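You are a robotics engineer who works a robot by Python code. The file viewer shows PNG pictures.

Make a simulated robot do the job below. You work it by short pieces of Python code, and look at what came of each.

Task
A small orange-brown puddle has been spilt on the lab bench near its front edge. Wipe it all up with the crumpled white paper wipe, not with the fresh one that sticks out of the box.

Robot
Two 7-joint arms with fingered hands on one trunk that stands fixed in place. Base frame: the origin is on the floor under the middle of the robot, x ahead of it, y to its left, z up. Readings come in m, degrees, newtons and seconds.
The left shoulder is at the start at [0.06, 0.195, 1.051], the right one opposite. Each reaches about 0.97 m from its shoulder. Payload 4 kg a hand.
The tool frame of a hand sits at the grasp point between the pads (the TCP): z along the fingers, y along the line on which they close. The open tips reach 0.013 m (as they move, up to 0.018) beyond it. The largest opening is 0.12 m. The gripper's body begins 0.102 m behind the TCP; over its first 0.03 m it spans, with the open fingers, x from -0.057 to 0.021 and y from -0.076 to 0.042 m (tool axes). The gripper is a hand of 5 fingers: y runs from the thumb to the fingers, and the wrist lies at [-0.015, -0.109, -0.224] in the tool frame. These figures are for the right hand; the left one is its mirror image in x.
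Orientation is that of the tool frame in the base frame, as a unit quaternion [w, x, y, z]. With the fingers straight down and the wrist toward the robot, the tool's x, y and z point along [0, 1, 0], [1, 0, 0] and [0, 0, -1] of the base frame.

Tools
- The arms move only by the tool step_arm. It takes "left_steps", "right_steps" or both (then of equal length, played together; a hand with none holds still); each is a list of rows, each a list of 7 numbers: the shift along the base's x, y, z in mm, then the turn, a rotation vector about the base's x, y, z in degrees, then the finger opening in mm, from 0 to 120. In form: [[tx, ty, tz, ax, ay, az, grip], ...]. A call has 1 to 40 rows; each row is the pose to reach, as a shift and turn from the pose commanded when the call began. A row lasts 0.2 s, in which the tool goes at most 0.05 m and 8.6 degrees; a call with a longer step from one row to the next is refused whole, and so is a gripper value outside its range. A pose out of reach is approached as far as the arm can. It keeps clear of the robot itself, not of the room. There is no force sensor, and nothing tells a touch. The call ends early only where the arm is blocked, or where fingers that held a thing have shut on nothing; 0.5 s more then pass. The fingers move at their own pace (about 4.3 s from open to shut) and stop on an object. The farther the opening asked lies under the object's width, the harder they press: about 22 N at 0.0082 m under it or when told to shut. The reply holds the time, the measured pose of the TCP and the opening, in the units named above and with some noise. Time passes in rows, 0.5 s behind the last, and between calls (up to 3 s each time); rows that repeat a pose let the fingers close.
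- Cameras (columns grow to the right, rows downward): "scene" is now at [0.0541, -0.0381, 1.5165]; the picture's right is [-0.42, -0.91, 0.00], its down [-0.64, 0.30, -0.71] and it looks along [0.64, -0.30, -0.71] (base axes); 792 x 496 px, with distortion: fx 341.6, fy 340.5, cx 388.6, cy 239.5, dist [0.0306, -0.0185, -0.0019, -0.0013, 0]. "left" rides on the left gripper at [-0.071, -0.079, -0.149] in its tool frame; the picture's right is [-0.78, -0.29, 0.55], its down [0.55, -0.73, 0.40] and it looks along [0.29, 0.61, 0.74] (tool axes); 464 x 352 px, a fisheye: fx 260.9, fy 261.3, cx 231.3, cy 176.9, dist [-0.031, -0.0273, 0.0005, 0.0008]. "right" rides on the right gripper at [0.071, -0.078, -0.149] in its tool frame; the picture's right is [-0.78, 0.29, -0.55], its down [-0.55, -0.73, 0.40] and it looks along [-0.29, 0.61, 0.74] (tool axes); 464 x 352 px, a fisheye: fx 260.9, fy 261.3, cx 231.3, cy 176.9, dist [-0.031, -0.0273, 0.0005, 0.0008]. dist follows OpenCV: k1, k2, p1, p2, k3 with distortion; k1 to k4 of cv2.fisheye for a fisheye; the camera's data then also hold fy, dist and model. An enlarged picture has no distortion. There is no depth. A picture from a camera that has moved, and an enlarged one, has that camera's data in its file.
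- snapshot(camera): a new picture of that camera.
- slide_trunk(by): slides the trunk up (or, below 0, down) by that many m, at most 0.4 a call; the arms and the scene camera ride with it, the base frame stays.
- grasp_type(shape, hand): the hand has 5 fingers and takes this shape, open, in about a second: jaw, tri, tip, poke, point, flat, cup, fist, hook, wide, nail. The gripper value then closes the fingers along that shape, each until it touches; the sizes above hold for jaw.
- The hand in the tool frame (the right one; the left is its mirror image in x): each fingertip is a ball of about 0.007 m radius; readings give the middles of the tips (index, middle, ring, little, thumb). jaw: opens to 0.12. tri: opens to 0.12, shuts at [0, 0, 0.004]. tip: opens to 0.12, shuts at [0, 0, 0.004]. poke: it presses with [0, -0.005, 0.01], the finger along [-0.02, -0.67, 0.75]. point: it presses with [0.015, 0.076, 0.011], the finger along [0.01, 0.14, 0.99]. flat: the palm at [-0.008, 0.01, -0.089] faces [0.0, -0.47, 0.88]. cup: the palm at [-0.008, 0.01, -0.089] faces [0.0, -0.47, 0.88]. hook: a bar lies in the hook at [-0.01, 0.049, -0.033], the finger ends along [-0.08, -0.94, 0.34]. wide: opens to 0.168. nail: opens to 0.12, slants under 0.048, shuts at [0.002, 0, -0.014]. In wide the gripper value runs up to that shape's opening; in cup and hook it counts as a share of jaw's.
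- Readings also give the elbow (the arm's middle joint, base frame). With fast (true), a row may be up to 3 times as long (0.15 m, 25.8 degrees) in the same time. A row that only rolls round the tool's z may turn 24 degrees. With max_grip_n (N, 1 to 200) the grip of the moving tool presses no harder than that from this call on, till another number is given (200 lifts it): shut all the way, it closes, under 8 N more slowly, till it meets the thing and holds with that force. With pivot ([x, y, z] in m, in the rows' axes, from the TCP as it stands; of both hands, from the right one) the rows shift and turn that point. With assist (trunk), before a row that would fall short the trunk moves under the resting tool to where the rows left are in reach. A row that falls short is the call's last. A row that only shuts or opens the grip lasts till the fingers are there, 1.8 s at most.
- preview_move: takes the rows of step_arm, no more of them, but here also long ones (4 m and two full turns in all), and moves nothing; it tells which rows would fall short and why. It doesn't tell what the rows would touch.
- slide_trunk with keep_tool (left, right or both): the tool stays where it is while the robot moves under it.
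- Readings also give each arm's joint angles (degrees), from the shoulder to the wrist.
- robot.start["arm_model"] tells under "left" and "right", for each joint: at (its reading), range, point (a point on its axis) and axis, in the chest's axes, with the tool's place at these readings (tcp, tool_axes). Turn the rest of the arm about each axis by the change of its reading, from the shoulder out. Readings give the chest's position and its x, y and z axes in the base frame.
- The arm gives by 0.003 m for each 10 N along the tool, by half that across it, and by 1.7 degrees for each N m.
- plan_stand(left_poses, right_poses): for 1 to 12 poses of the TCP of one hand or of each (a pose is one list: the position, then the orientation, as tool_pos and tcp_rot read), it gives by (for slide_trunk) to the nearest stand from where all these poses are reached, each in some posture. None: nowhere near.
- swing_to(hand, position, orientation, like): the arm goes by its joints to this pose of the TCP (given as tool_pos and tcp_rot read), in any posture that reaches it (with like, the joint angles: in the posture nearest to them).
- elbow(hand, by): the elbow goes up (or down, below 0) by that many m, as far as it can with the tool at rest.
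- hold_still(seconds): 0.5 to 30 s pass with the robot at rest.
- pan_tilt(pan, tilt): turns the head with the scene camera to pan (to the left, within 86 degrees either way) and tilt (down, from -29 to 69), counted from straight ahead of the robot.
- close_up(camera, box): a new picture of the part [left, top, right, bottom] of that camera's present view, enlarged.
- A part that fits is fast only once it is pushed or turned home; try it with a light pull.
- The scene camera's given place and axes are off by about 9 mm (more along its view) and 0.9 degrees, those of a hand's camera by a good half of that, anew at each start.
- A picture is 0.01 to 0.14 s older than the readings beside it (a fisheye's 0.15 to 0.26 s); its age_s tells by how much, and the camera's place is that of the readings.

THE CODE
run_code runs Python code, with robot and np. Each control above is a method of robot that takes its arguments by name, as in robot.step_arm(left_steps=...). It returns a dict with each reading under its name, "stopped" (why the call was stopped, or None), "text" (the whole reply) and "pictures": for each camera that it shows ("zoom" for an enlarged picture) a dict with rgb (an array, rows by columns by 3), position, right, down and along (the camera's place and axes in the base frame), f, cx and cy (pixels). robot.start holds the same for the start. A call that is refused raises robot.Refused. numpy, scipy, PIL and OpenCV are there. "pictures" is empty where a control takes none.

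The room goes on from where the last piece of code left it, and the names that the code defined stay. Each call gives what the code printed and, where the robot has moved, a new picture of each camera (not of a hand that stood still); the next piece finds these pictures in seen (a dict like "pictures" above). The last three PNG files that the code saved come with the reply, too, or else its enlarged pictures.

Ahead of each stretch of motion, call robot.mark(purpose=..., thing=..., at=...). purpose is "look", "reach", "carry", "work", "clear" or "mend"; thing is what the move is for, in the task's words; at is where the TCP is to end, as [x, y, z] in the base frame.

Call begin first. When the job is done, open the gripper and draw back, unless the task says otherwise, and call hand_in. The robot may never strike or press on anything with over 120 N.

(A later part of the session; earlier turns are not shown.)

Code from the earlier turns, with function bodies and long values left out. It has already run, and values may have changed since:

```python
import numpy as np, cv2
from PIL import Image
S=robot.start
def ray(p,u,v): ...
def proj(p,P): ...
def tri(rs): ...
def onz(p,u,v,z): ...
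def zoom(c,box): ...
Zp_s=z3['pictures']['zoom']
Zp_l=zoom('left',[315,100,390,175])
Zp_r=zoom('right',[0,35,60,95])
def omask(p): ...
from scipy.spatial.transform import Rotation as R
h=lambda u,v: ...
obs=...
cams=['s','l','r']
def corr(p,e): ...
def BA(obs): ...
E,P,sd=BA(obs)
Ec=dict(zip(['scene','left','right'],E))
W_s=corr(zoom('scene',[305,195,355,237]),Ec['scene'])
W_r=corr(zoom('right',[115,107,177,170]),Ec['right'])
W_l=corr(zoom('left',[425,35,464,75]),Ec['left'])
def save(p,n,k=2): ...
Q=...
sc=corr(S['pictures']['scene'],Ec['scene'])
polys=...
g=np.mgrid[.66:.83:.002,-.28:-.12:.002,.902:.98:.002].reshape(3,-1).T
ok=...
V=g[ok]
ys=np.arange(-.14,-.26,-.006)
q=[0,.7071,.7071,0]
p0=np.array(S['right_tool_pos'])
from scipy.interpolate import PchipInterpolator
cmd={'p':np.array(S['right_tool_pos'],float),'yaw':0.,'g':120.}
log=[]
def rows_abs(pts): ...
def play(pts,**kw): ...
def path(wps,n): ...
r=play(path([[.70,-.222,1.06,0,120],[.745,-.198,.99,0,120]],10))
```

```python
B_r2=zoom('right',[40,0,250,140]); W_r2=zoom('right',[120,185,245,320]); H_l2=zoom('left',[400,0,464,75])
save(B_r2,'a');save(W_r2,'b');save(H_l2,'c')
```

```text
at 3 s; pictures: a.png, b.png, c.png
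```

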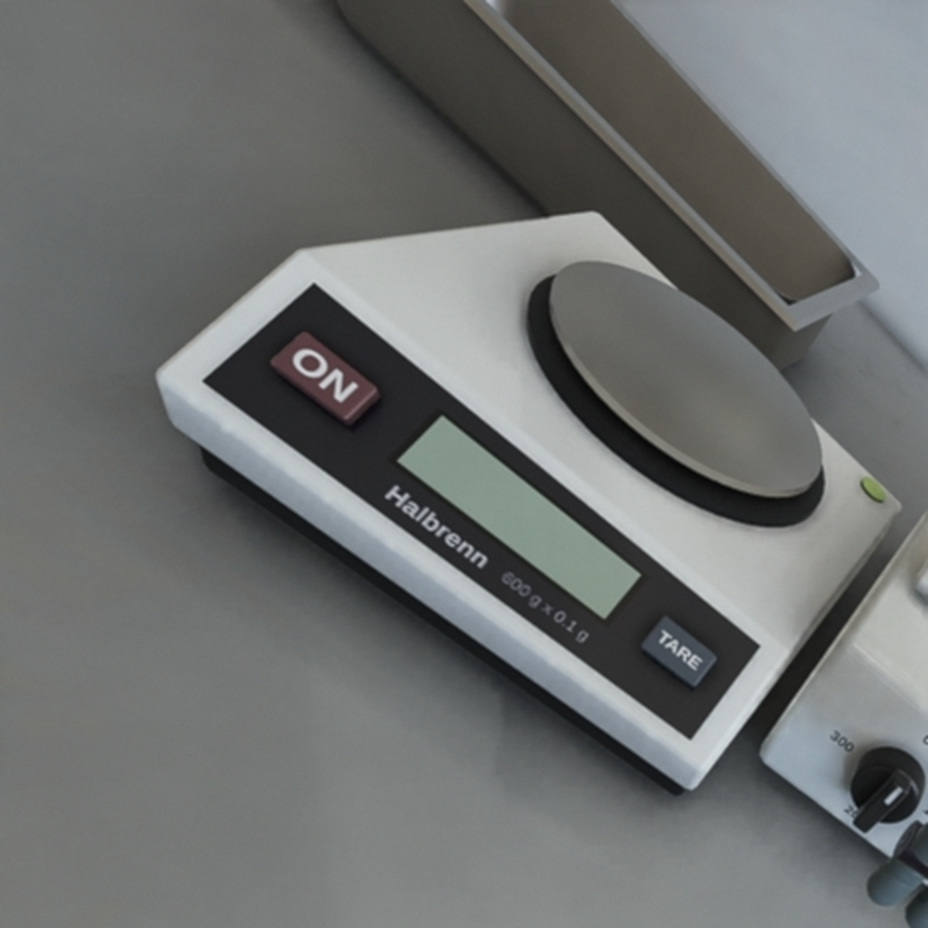

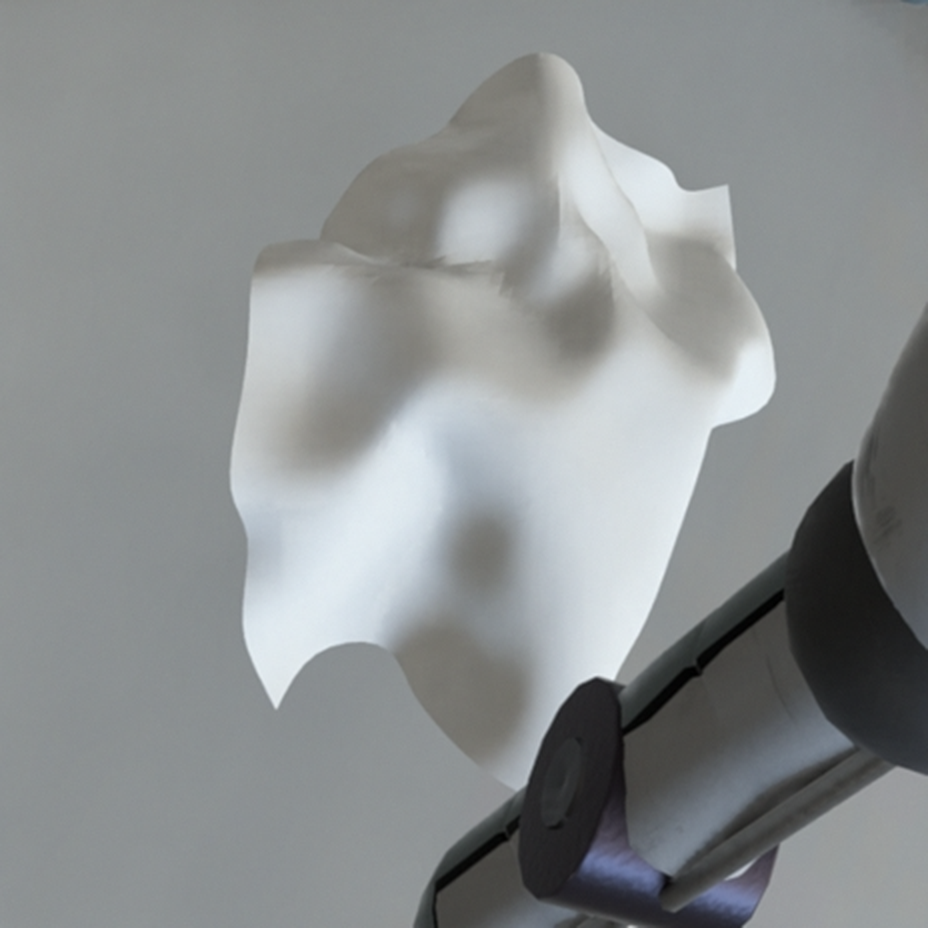

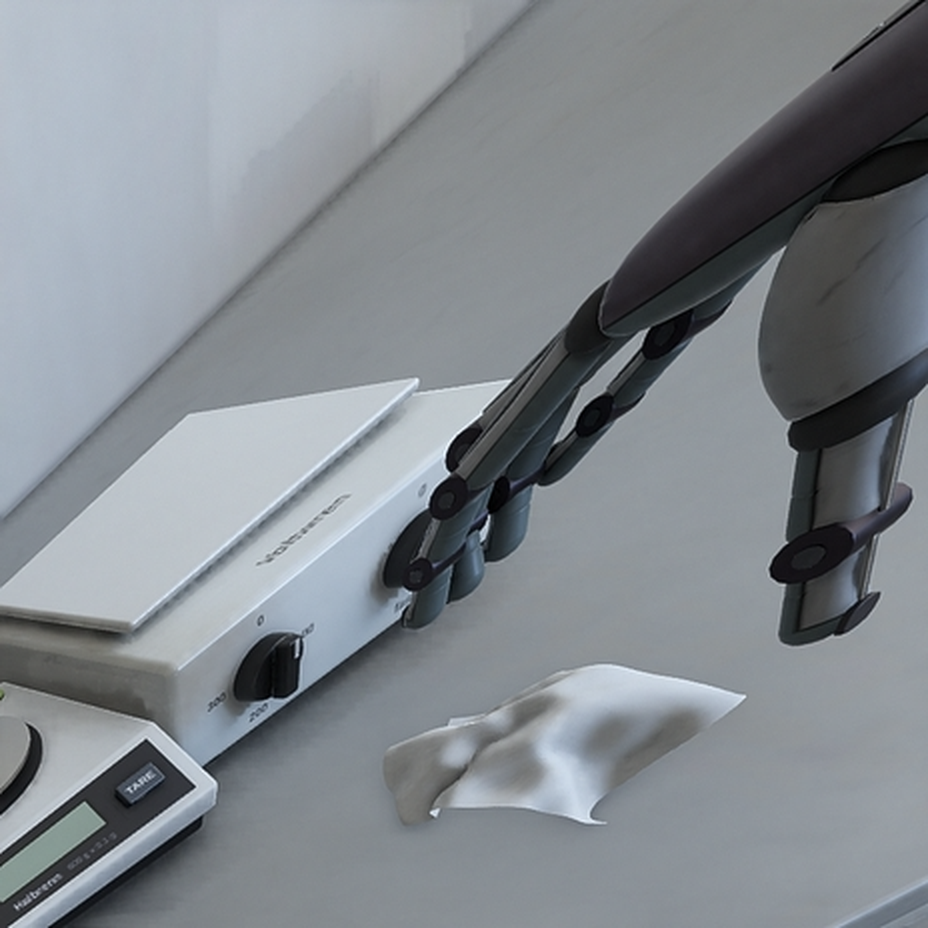

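```python
for k,uv in dict(pTL=(314,282),pBL=(202,380),pTR=(762,645),pBR=(691,741),green=(873,489),on=(325,375)).items(): obs[k].append(('r',B_r2,h(*uv)))
obs['wA'].append(('r',W_r2,h(276,709)));obs['wA'].append(('l',H_l2,h(607,823)))
def raw(p,c):
    q=dict(p)
    for a in ('position','right','down','along'): q[a]=S['pictures'][c][a]
    return q
obs['far']=[('s',raw(W_s,'scene'),h(872,170)),('r',raw(W_r,'right'),h(845,392)),('r',W_r2,h(728,185))]
for k in ('wC',): obs.pop(k)
E,P,sd=BA(obs);Ec=dict(zip(['scene','left','right'],E))
print(E[:,:3],np.degrees(E[:,3:]))
for (k,o),s in zip(obs.items(),sd): print(k,P[k],s,np.array(tri([ray(corr(p,E[cams.index(c)]),*uv) for c,p,uv in o])[1]))
def tips(r):
    q=r['right_tcp_rot'];return np.array(r['right_tool_pos'])+R.from_quat(q[1:]+q[:1] if isinstance(q,list) else np.r_[q[1:],q[0]]).apply(np.array(r['right_fingertips']))
def draw(p,pts,n,k=2,rad=.007):
    a=np.array(Image.fromarray(p['rgb']).resize((p['rgb'].shape[1]*k,p['rgb'].shape[0]*k),Image.LANCZOS))
    for Pt,uv in zip(pts,proj(p,pts)):
        d=(Pt-p['position'])@p['along']
        cv2.circle(a,tuple(int(x) for x in (uv+.5)*k),max(1,int(k*p['f']*rad/d)),(255,0,0),1)
    Image.fromarray(a).save(n+'.png')
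T=tips(r)
draw(corr(H_l2,Ec['left']),T,'a');draw(corr(zoom('right',[150,130,330,350]),Ec['right']),T,'b');draw(corr(zoom('scene',[285,165,385,235]),Ec['scene']),T,'c')
```

```text
[[-0.0045 -0.0016  0.0145]
 [ 0.0006  0.0027 -0.0023]
 [ 0.0021 -0.0003 -0.0004]] [[-0.0811  0.7367 -0.0752]
 [-0.2367 -0.2615  0.1192]
 [-0.0583 -0.0556 -0.1998]]
pTL [0.8933 0.0657 0.966 ] [0.003  0.0024 0.0032] [0.0004 0.001  0.0004 0.0004]
pBL [0.849  0.066  0.9446] [0.0029 0.0024 0.0032] [0.0002 0.0002 0.0004 0.0002]
pTR [ 0.8932 -0.1103  0.9653] [0.003  0.0025 0.0032] [0.0003 0.0002 0.0004 0.0004]
pBR [ 0.8487 -0.1101  0.9431] [0.0029 0.0025 0.0032] [0.0003 0.0003 0.0003 0.0004]
green [ 1.0587 -0.1036  0.9692] [0.0035 0.0026 0.0034] [0.0002 0.0002 0.     0.0001]
zero [ 0.9009 -0.1879  0.9765] [0.0031 0.0026 0.0032] [0.0002 0.0002 0.0003]
on [0.8693 0.0439 0.9589] [0.0029 0.0024 0.0032] [0.0003 0.0001 0.0003 0.0001]
pud [0.7347 0.1095 0.9041] [0.0028 0.0024 0.0034] [0.0004 0.0004 0.    ]
pudtip [0.7331 0.1455 0.9023] [0.0028 0.0024 0.0035] [0.0003 0.0003 0.0002]
wA [ 0.6908 -0.1904  0.9045] [0.0028 0.0026 0.0031] [0.0004 0.0012 0.0002 0.0004 0.0014]
wB [ 0.6935 -0.2268  0.9363] [0.0028 0.0026 0.0031] [0.0003 0.0003 0.    ]
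footL [0.8497 0.072  0.9096] [0.003  0.0024 0.0034] [0.0001 0.0006 0.0005]
footR [ 0.8498 -0.1171  0.9087] [0.003  0.0025 0.0033] [0.0006 0.0004 0.0005]
far [ 0.8016 -0.2248  0.907 ] [0.003  0.0026 0.0032] [0.0001 0.0001 0.0002]
at 3 s; pictures: a.png, b.png, c.png
```

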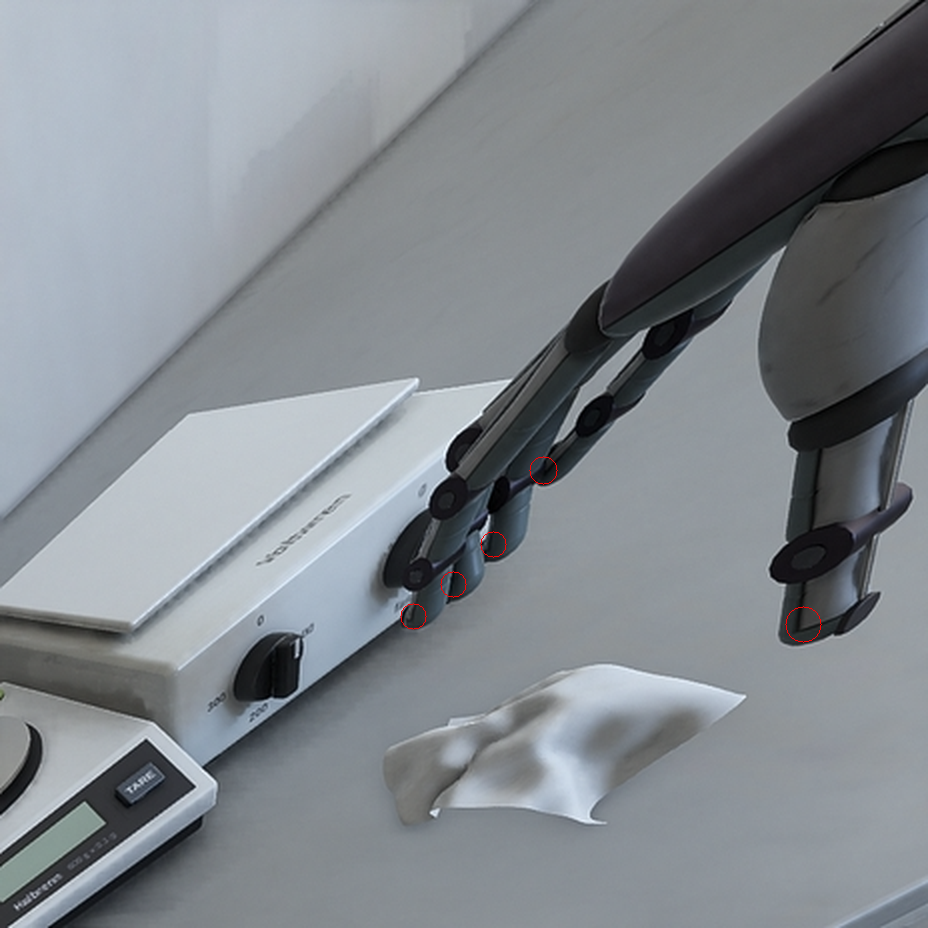

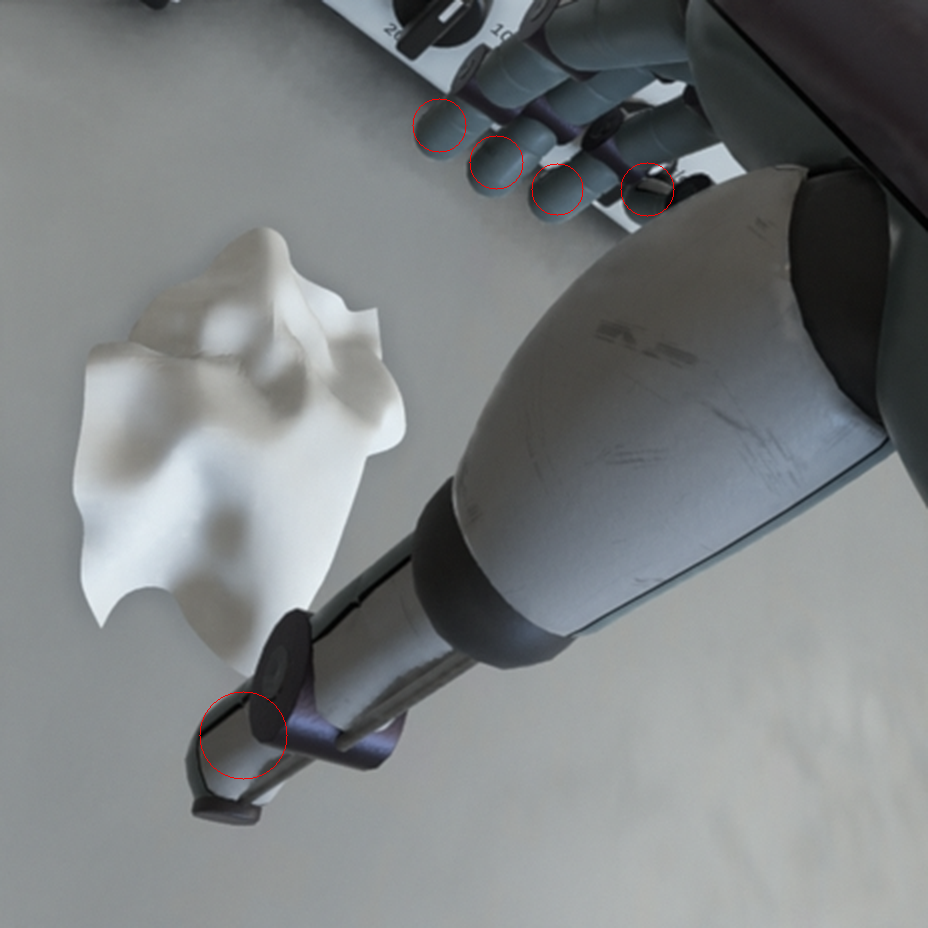

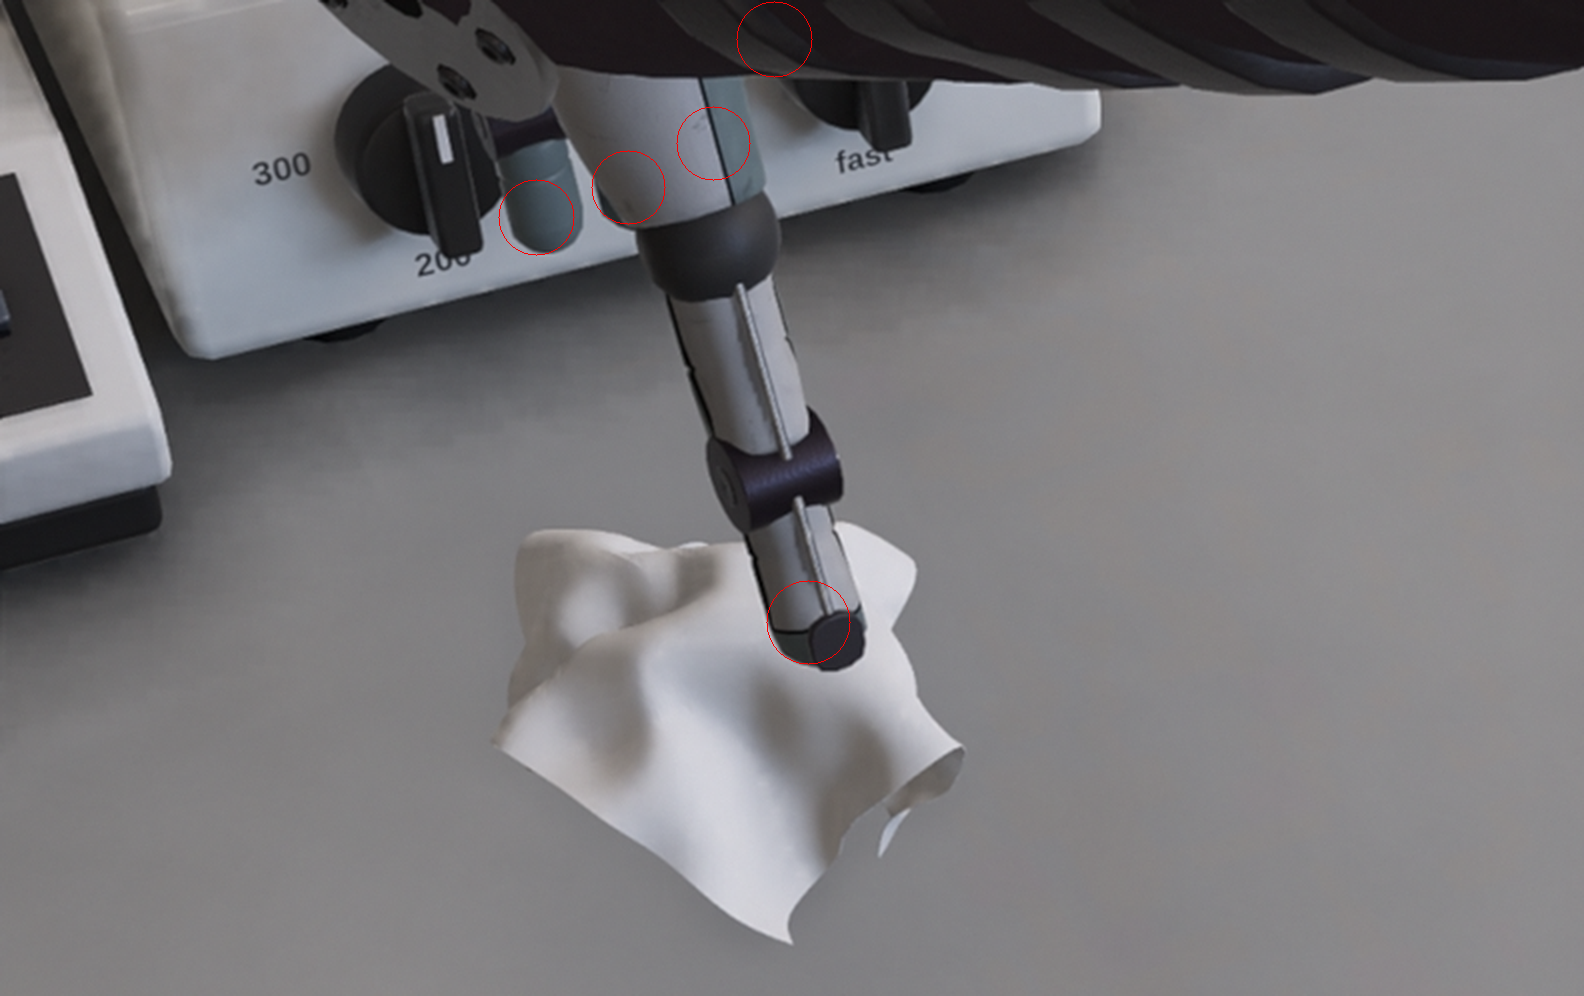

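```python
robot.mark(purpose='reach',thing='crumpled white paper wipe',at=[.745,-.201,.925])
pts=path([[.745,-.201,.925,0,116]],6)
pts+= [[.745,-.201,.925,0,g] for g in (75,35,0)]
r=play(pts);print(r['right_fingertips'])
def look(r,half=.075,dz=0,cs=('left','right','scene')):
    out={}
    for c,n in zip(cs,'abc'):
        p=corr(robot.snapshot(camera=c)['pictures'][c],Ec[c])
        C=np.array(r['right_tool_pos'])+[0,0,dz] if isinstance(r,dict) else np.array(r)
        u,v=proj(p,C)[0];w=p['f']*half/np.linalg.norm(C-p['position']);H,W=p['rgb'].shape[:2]
        z=corr(zoom(c,[int(max(0,u-w)),int(max(0,v-w)),int(min(W,u+w)),int(min(H,v+w))]),Ec[c]);out[c]=z;save(z,n)
    return out
L=look(r)
```

```text
stopped None t 7.6 cmd [ 0.745 -0.201  0.925] pos [0.7451, -0.204, 0.9257] [-0.001, 0.707, 0.707, -0.001] grip 0.006
[[0.0064, 0.0061, 0.0042], [-0.0107, 0.0041, 0.0008], [-0.0276, 0.005, -0.0004], [-0.0435, 0.0086, -0.0154], [0.0025, -0.0059, 0.0006]]
at 9 s; pictures: scene, right, a.png, b.png, c.png
```

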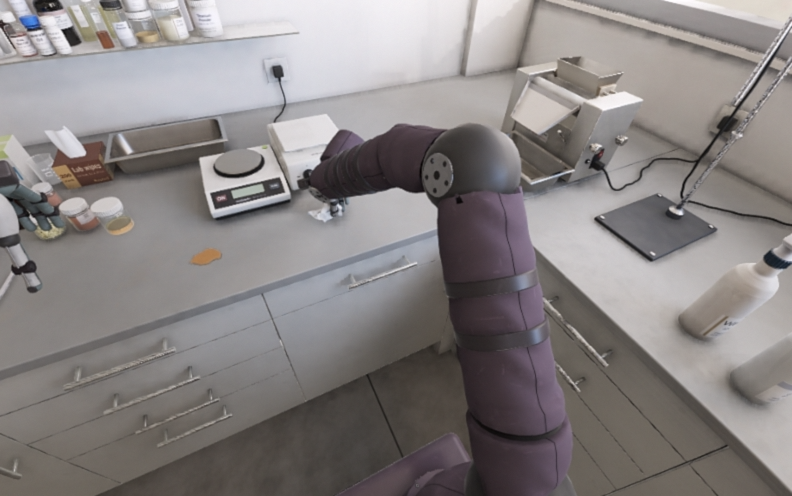

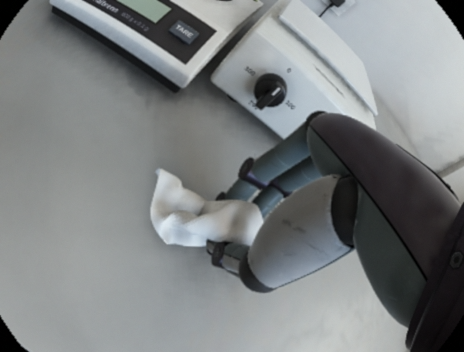

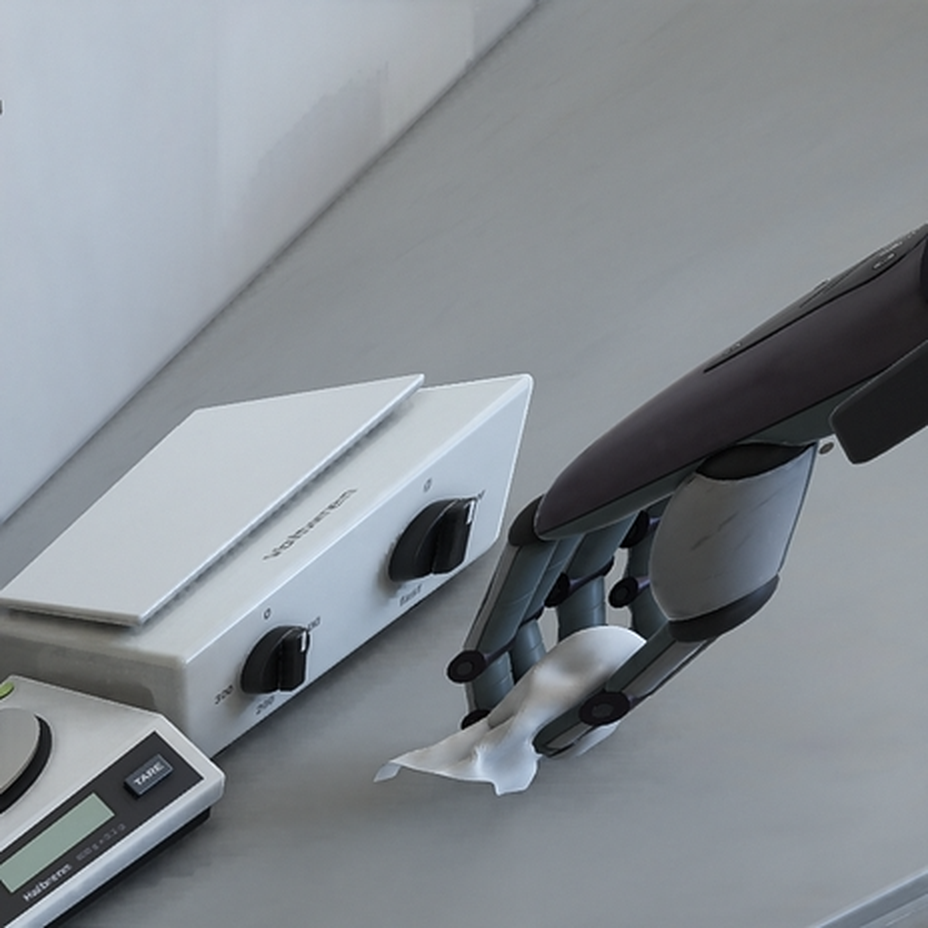

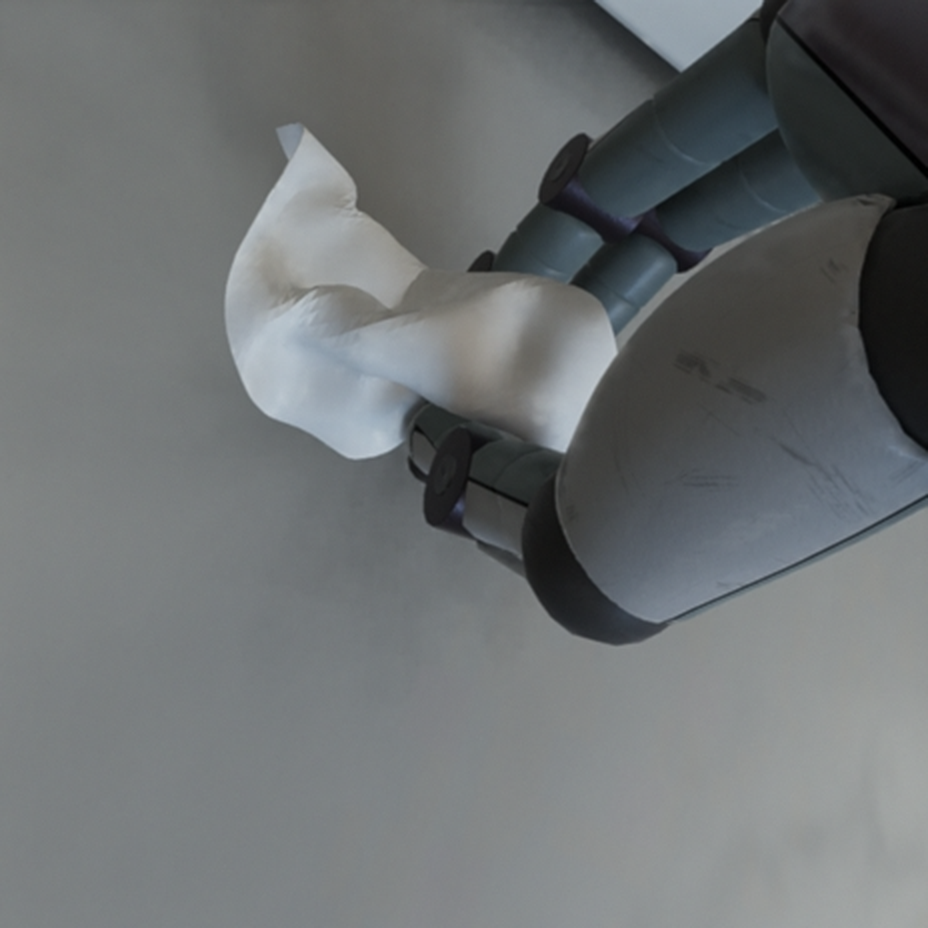

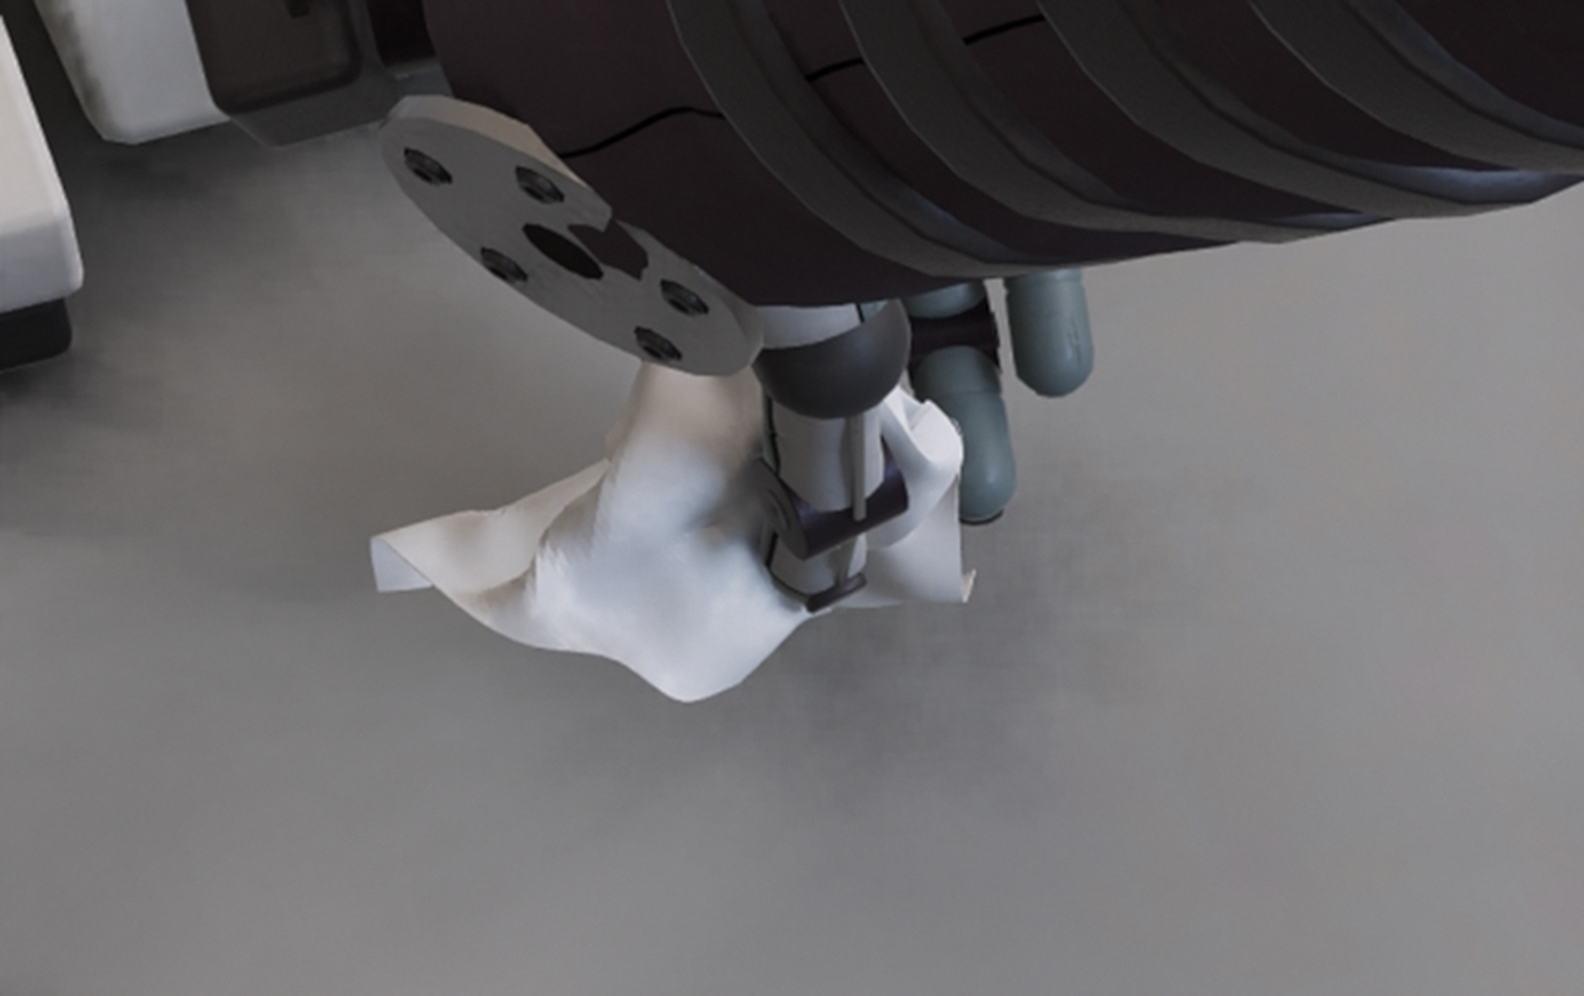

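```python
for n,o in dict(tail=[('left',(374,781)),('right',(277,128)),('scene',(378,590))],tail2=[('left',(388,762)),('right',(302,124)),('scene',(375,537))],lobe=[('left',(499,795)),('right',(270,415)),('scene',(688,700))],lobe2=[('left',(525,790)),('right',(352,458)),('scene',(740,684))]).items():
    Pt,e=tri([ray(L[c],*h(*uv)) for c,uv in o]);print(n,Pt,Pt-r['right_tool_pos'],np.array(e))
robot.mark(purpose='carry',thing='crumpled white paper wipe',at=[.738,.035,.955])
r=play(path([[.744,-.19,.96,0,0],[.741,-.09,.985,5,0],[.738,.015,.972,10,0],[.738,.035,.955,10,0]],13));print(r['right_fingertips'],r['right_elbow'])
L=look(r,half=.09)
```

```text
tail [ 0.767  -0.1443  0.9272] [0.0219 0.0597 0.0015] [0.0083 0.0037 0.0105]
tail2 [ 0.7639 -0.1459  0.9385] [0.0188 0.0581 0.0128] [0.0081 0.0024 0.0098]
lobe [ 0.7261 -0.1752  0.9134] [-0.019   0.0288 -0.0123] [0.0031 0.0045 0.004 ]
lobe2 [ 0.7263 -0.1883  0.9103] [-0.0188  0.0157 -0.0154] [0.0013 0.0017 0.0013]
stopped None t 13.0 cmd [0.738 0.035 0.955] pos [0.7388, 0.033, 0.9568] [-0.002, 0.643, 0.766, 0.0] grip 0.0
[[0.0066, 0.0038, 0.0079], [-0.0121, 0.0017, 0.0056], [-0.0284, -0.0002, -0.0003], [-0.0427, 0.0034, -0.0151], [0.0008, -0.0044, 0.0031]] [0.3136, -0.1512, 1.2946]
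at 13 s; pictures: scene, right, a.png, b.png, c.png
```

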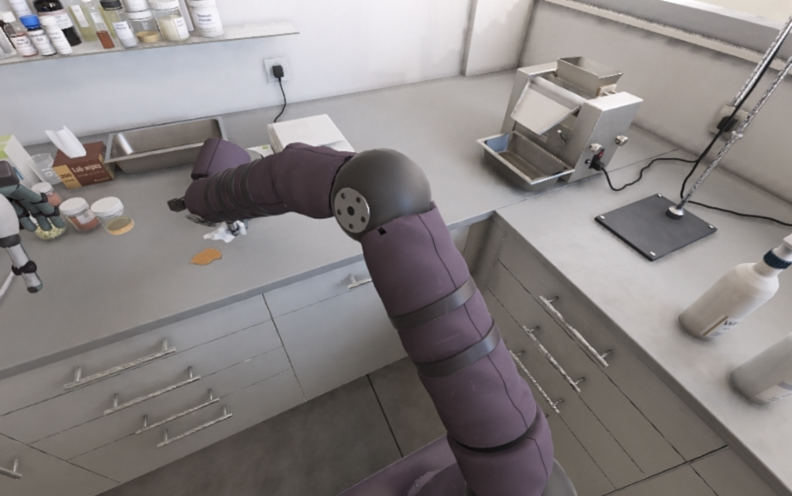

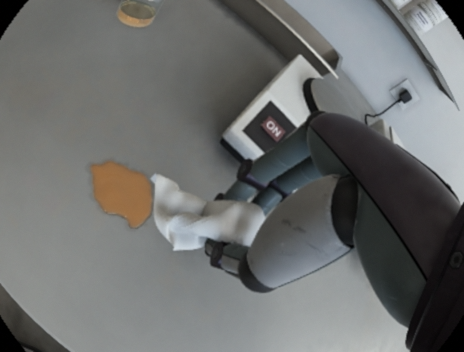

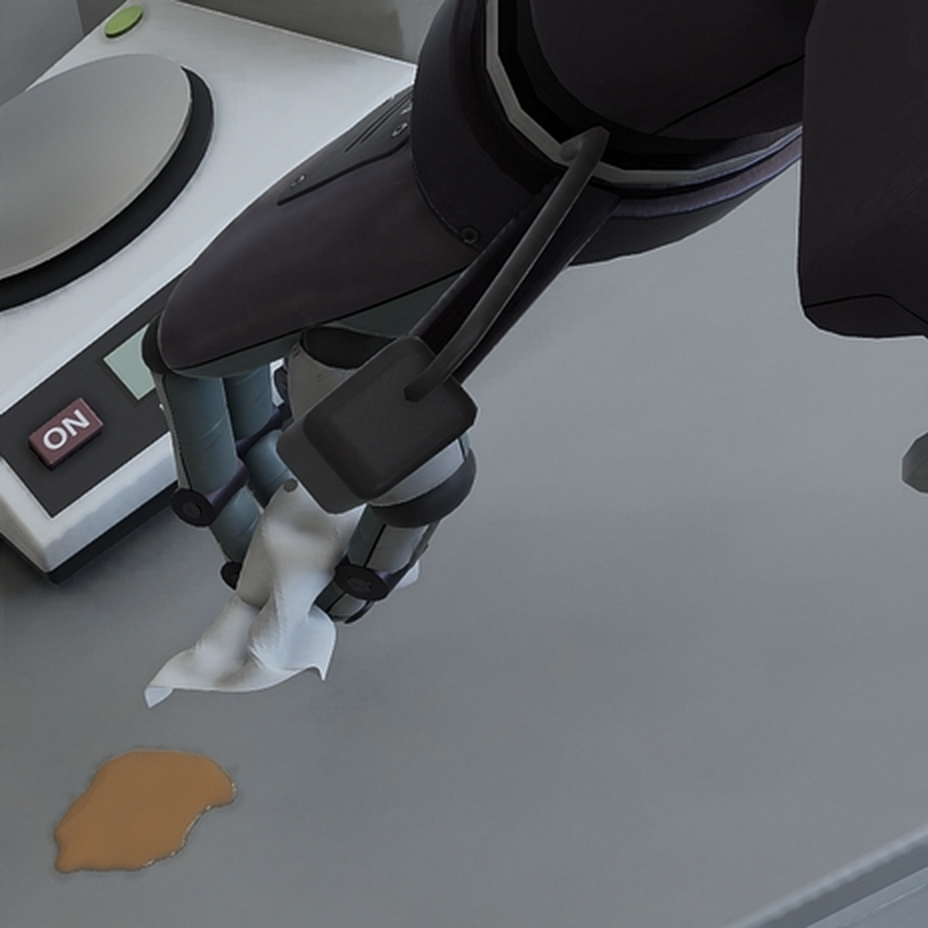

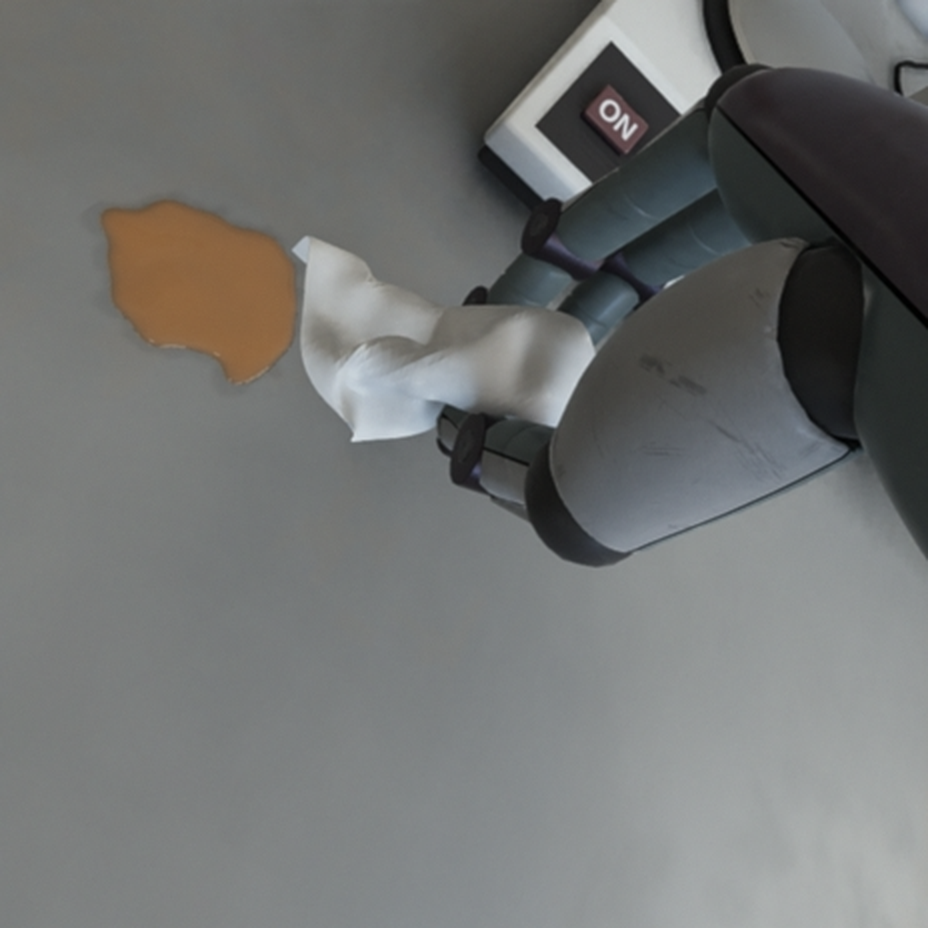

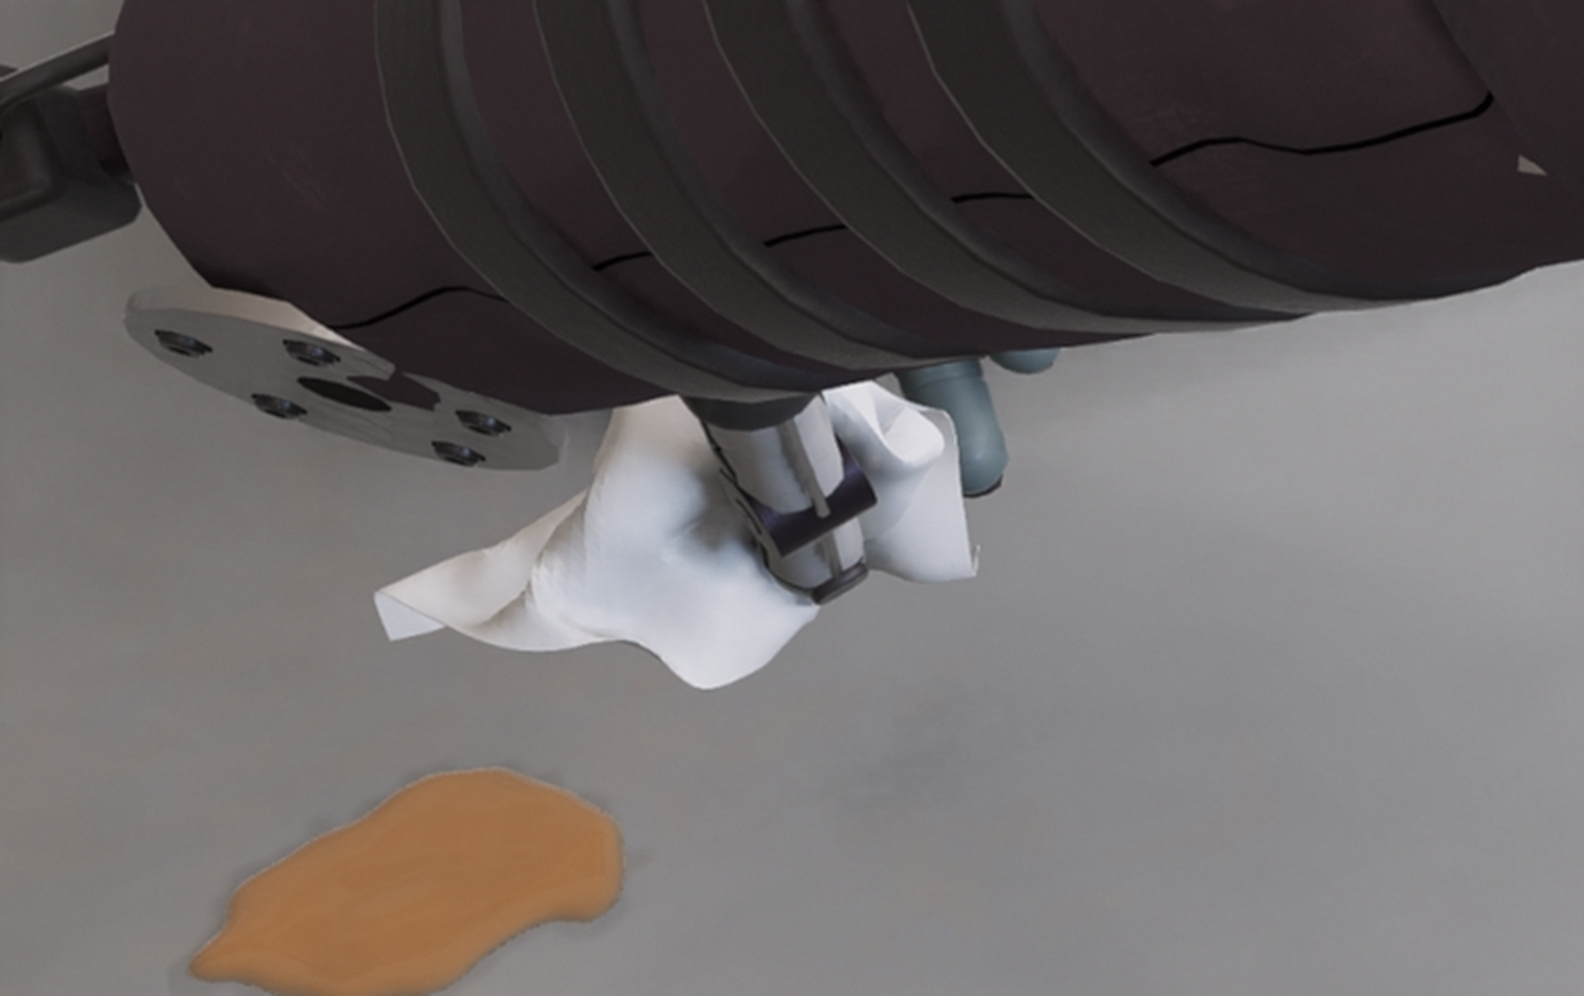

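```python
def Rt(r):
    q=np.array(r['right_tcp_rot']);return R.from_quat(np.r_[q[1:],q[0]])
for n,o in dict(tail=[('left',(149,708)),('right',(292,250)),('scene',(391,640))],tail2=[('left',(145,690)),('right',(307,236)),('scene',(375,595))],corner=[('left',(324,681)),('right',(353,442)),('scene',(700,688))],corner2=[('left',(324,681)),('right',(353,442))],notch=[('left',(197,648)),('right',(373,279)),('scene',(487,552))],crease=[('left',(250,650)),('right',(343,370)),('scene',(530,585))],back=[('left',(417,578)),('scene',(975,575))],pudtip=[('left',(57,869)),('right',(103,212)),('scene',(190,968))]).items():
    Pt,e=tri([ray(L[c],*h(*uv)) for c,uv in o]);print(n,Pt,'tool',Rt(r).inv().apply(Pt-r['right_tool_pos']),np.array(e))
rs=[]
for p in (L['left'],L['right'],corr(Zp_s,Ec['scene']),corr(Zp_r,Ec['right'])):
    m,c=omask(p);rs.append(ray(p,*c))
    cs=cv2.findContours(m.astype(np.uint8),cv2.RETR_EXTERNAL,cv2.CHAIN_APPROX_NONE)[0][0][:,0]
    Q=np.array([onz(p,u,v,.903) for u,v in cs]); print(Q.min(0),Q.max(0))
print(tri(rs))
L2=look(r,half=.055,dz=-.005)
T=tips(r)
for c,n in zip(('left','right','scene'),'abc'): draw(L2[c],T,n)
print(r['text'])
```

```text
tail [0.7337 0.0959 0.9567] tool [0.0628 0.0059 0.0003] [0.001  0.0008 0.0003]
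tail2 [0.7343 0.0952 0.9658] tool [ 0.062   0.0063 -0.0088] [0.0009 0.0006 0.0005]
corner [0.7087 0.0539 0.951 ] tool [ 0.0258 -0.026   0.006 ] [0.0012 0.0009 0.0004]
corner2 [0.71   0.0531 0.9479] tool [ 0.0248 -0.0248  0.0091] [0.0009 0.0009]
notch [0.7344 0.077  0.969 ] tool [ 0.0442  0.0033 -0.0121] [0.0012 0.0014 0.0005]
crease [0.7112 0.0707 0.9791] tool [ 0.0419 -0.0207 -0.0221] [0.0022 0.002  0.0007]
back [0.7252 0.0108 0.9444] tool [-0.0196 -0.0172  0.0124] [0.0001 0.0001]
pudtip [0.7325 0.145  0.9027] tool [0.1112 0.0134 0.0544] [0.0011 0.0009 0.0003]
[0.7107 0.0793 0.903 ] [0.7599 0.1439 0.903 ]
[0.7128 0.0795 0.903 ] [0.7624 0.1448 0.903 ]
[0.7114 0.0787 0.903 ] [0.7617 0.1447 0.903 ]
[0.7126 0.0792 0.903 ] [0.7615 0.1443 0.903 ]
(array([0.7343, 0.1097, 0.904 ]), [0.0011584543097565621, 0.001112887292542136, 5.339286543339441e-05, 0.0003949190920596612])
t: 13.0
left_tool_pos: [0.583, 0.2595, 1.1373]
left_tcp_rot: [-0.001, 0.707, 0.707, -0.001]
left_grip_width: 0.1195
left_shape: jaw
left_fingertips: [[-0.0056, 0.0675, 0.0045], [0.0108, 0.0668, 0.0045], [0.0283, 0.0685, -0.0004], [0.0434, 0.0685, -0.0184], [-0.0004, -0.0661, 0.0017]]
left_joint angles: [-4.3, 1.8, 7.7, 105.2, -35.3, 43.3, 24.9]
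left_elbow: [0.1083, 0.3097, 1.3829]
right_tool_pos: [0.7388, 0.033, 0.9568]
right_tcp_rot: [-0.002, 0.643, 0.766, 0.0]
right_grip_width: 0.0
right_shape: jaw
right_fingertips: [[0.0066, 0.0038, 0.0079], [-0.0121, 0.0017, 0.0056], [-0.0284, -0.0002, -0.0003], [-0.0427, 0.0034, -0.0151], [0.0008, -0.0044, 0.0031]]
right_joint angles: [-26.5, 47.3, -1.7, 81.8, -50.3, 30.6, 48.8]
right_elbow: [0.3136, -0.1512, 1.2946]
right joints allow a turn about the tool's z of: [80.0, -80.0]
trunk travel left (down, up): [-0.473, 0.117]
chest position: [0.0009, 0.0015, 1.0509]
chest axes: [[1.0, 0.0, -0.0021], [0.0, 1.0, -0.0008], [0.0021, 0.0008, 1.0]]
head pan, tilt: [-24.9, 44.9]
at 13 s; pictures: a.png, b.png, c.png
```

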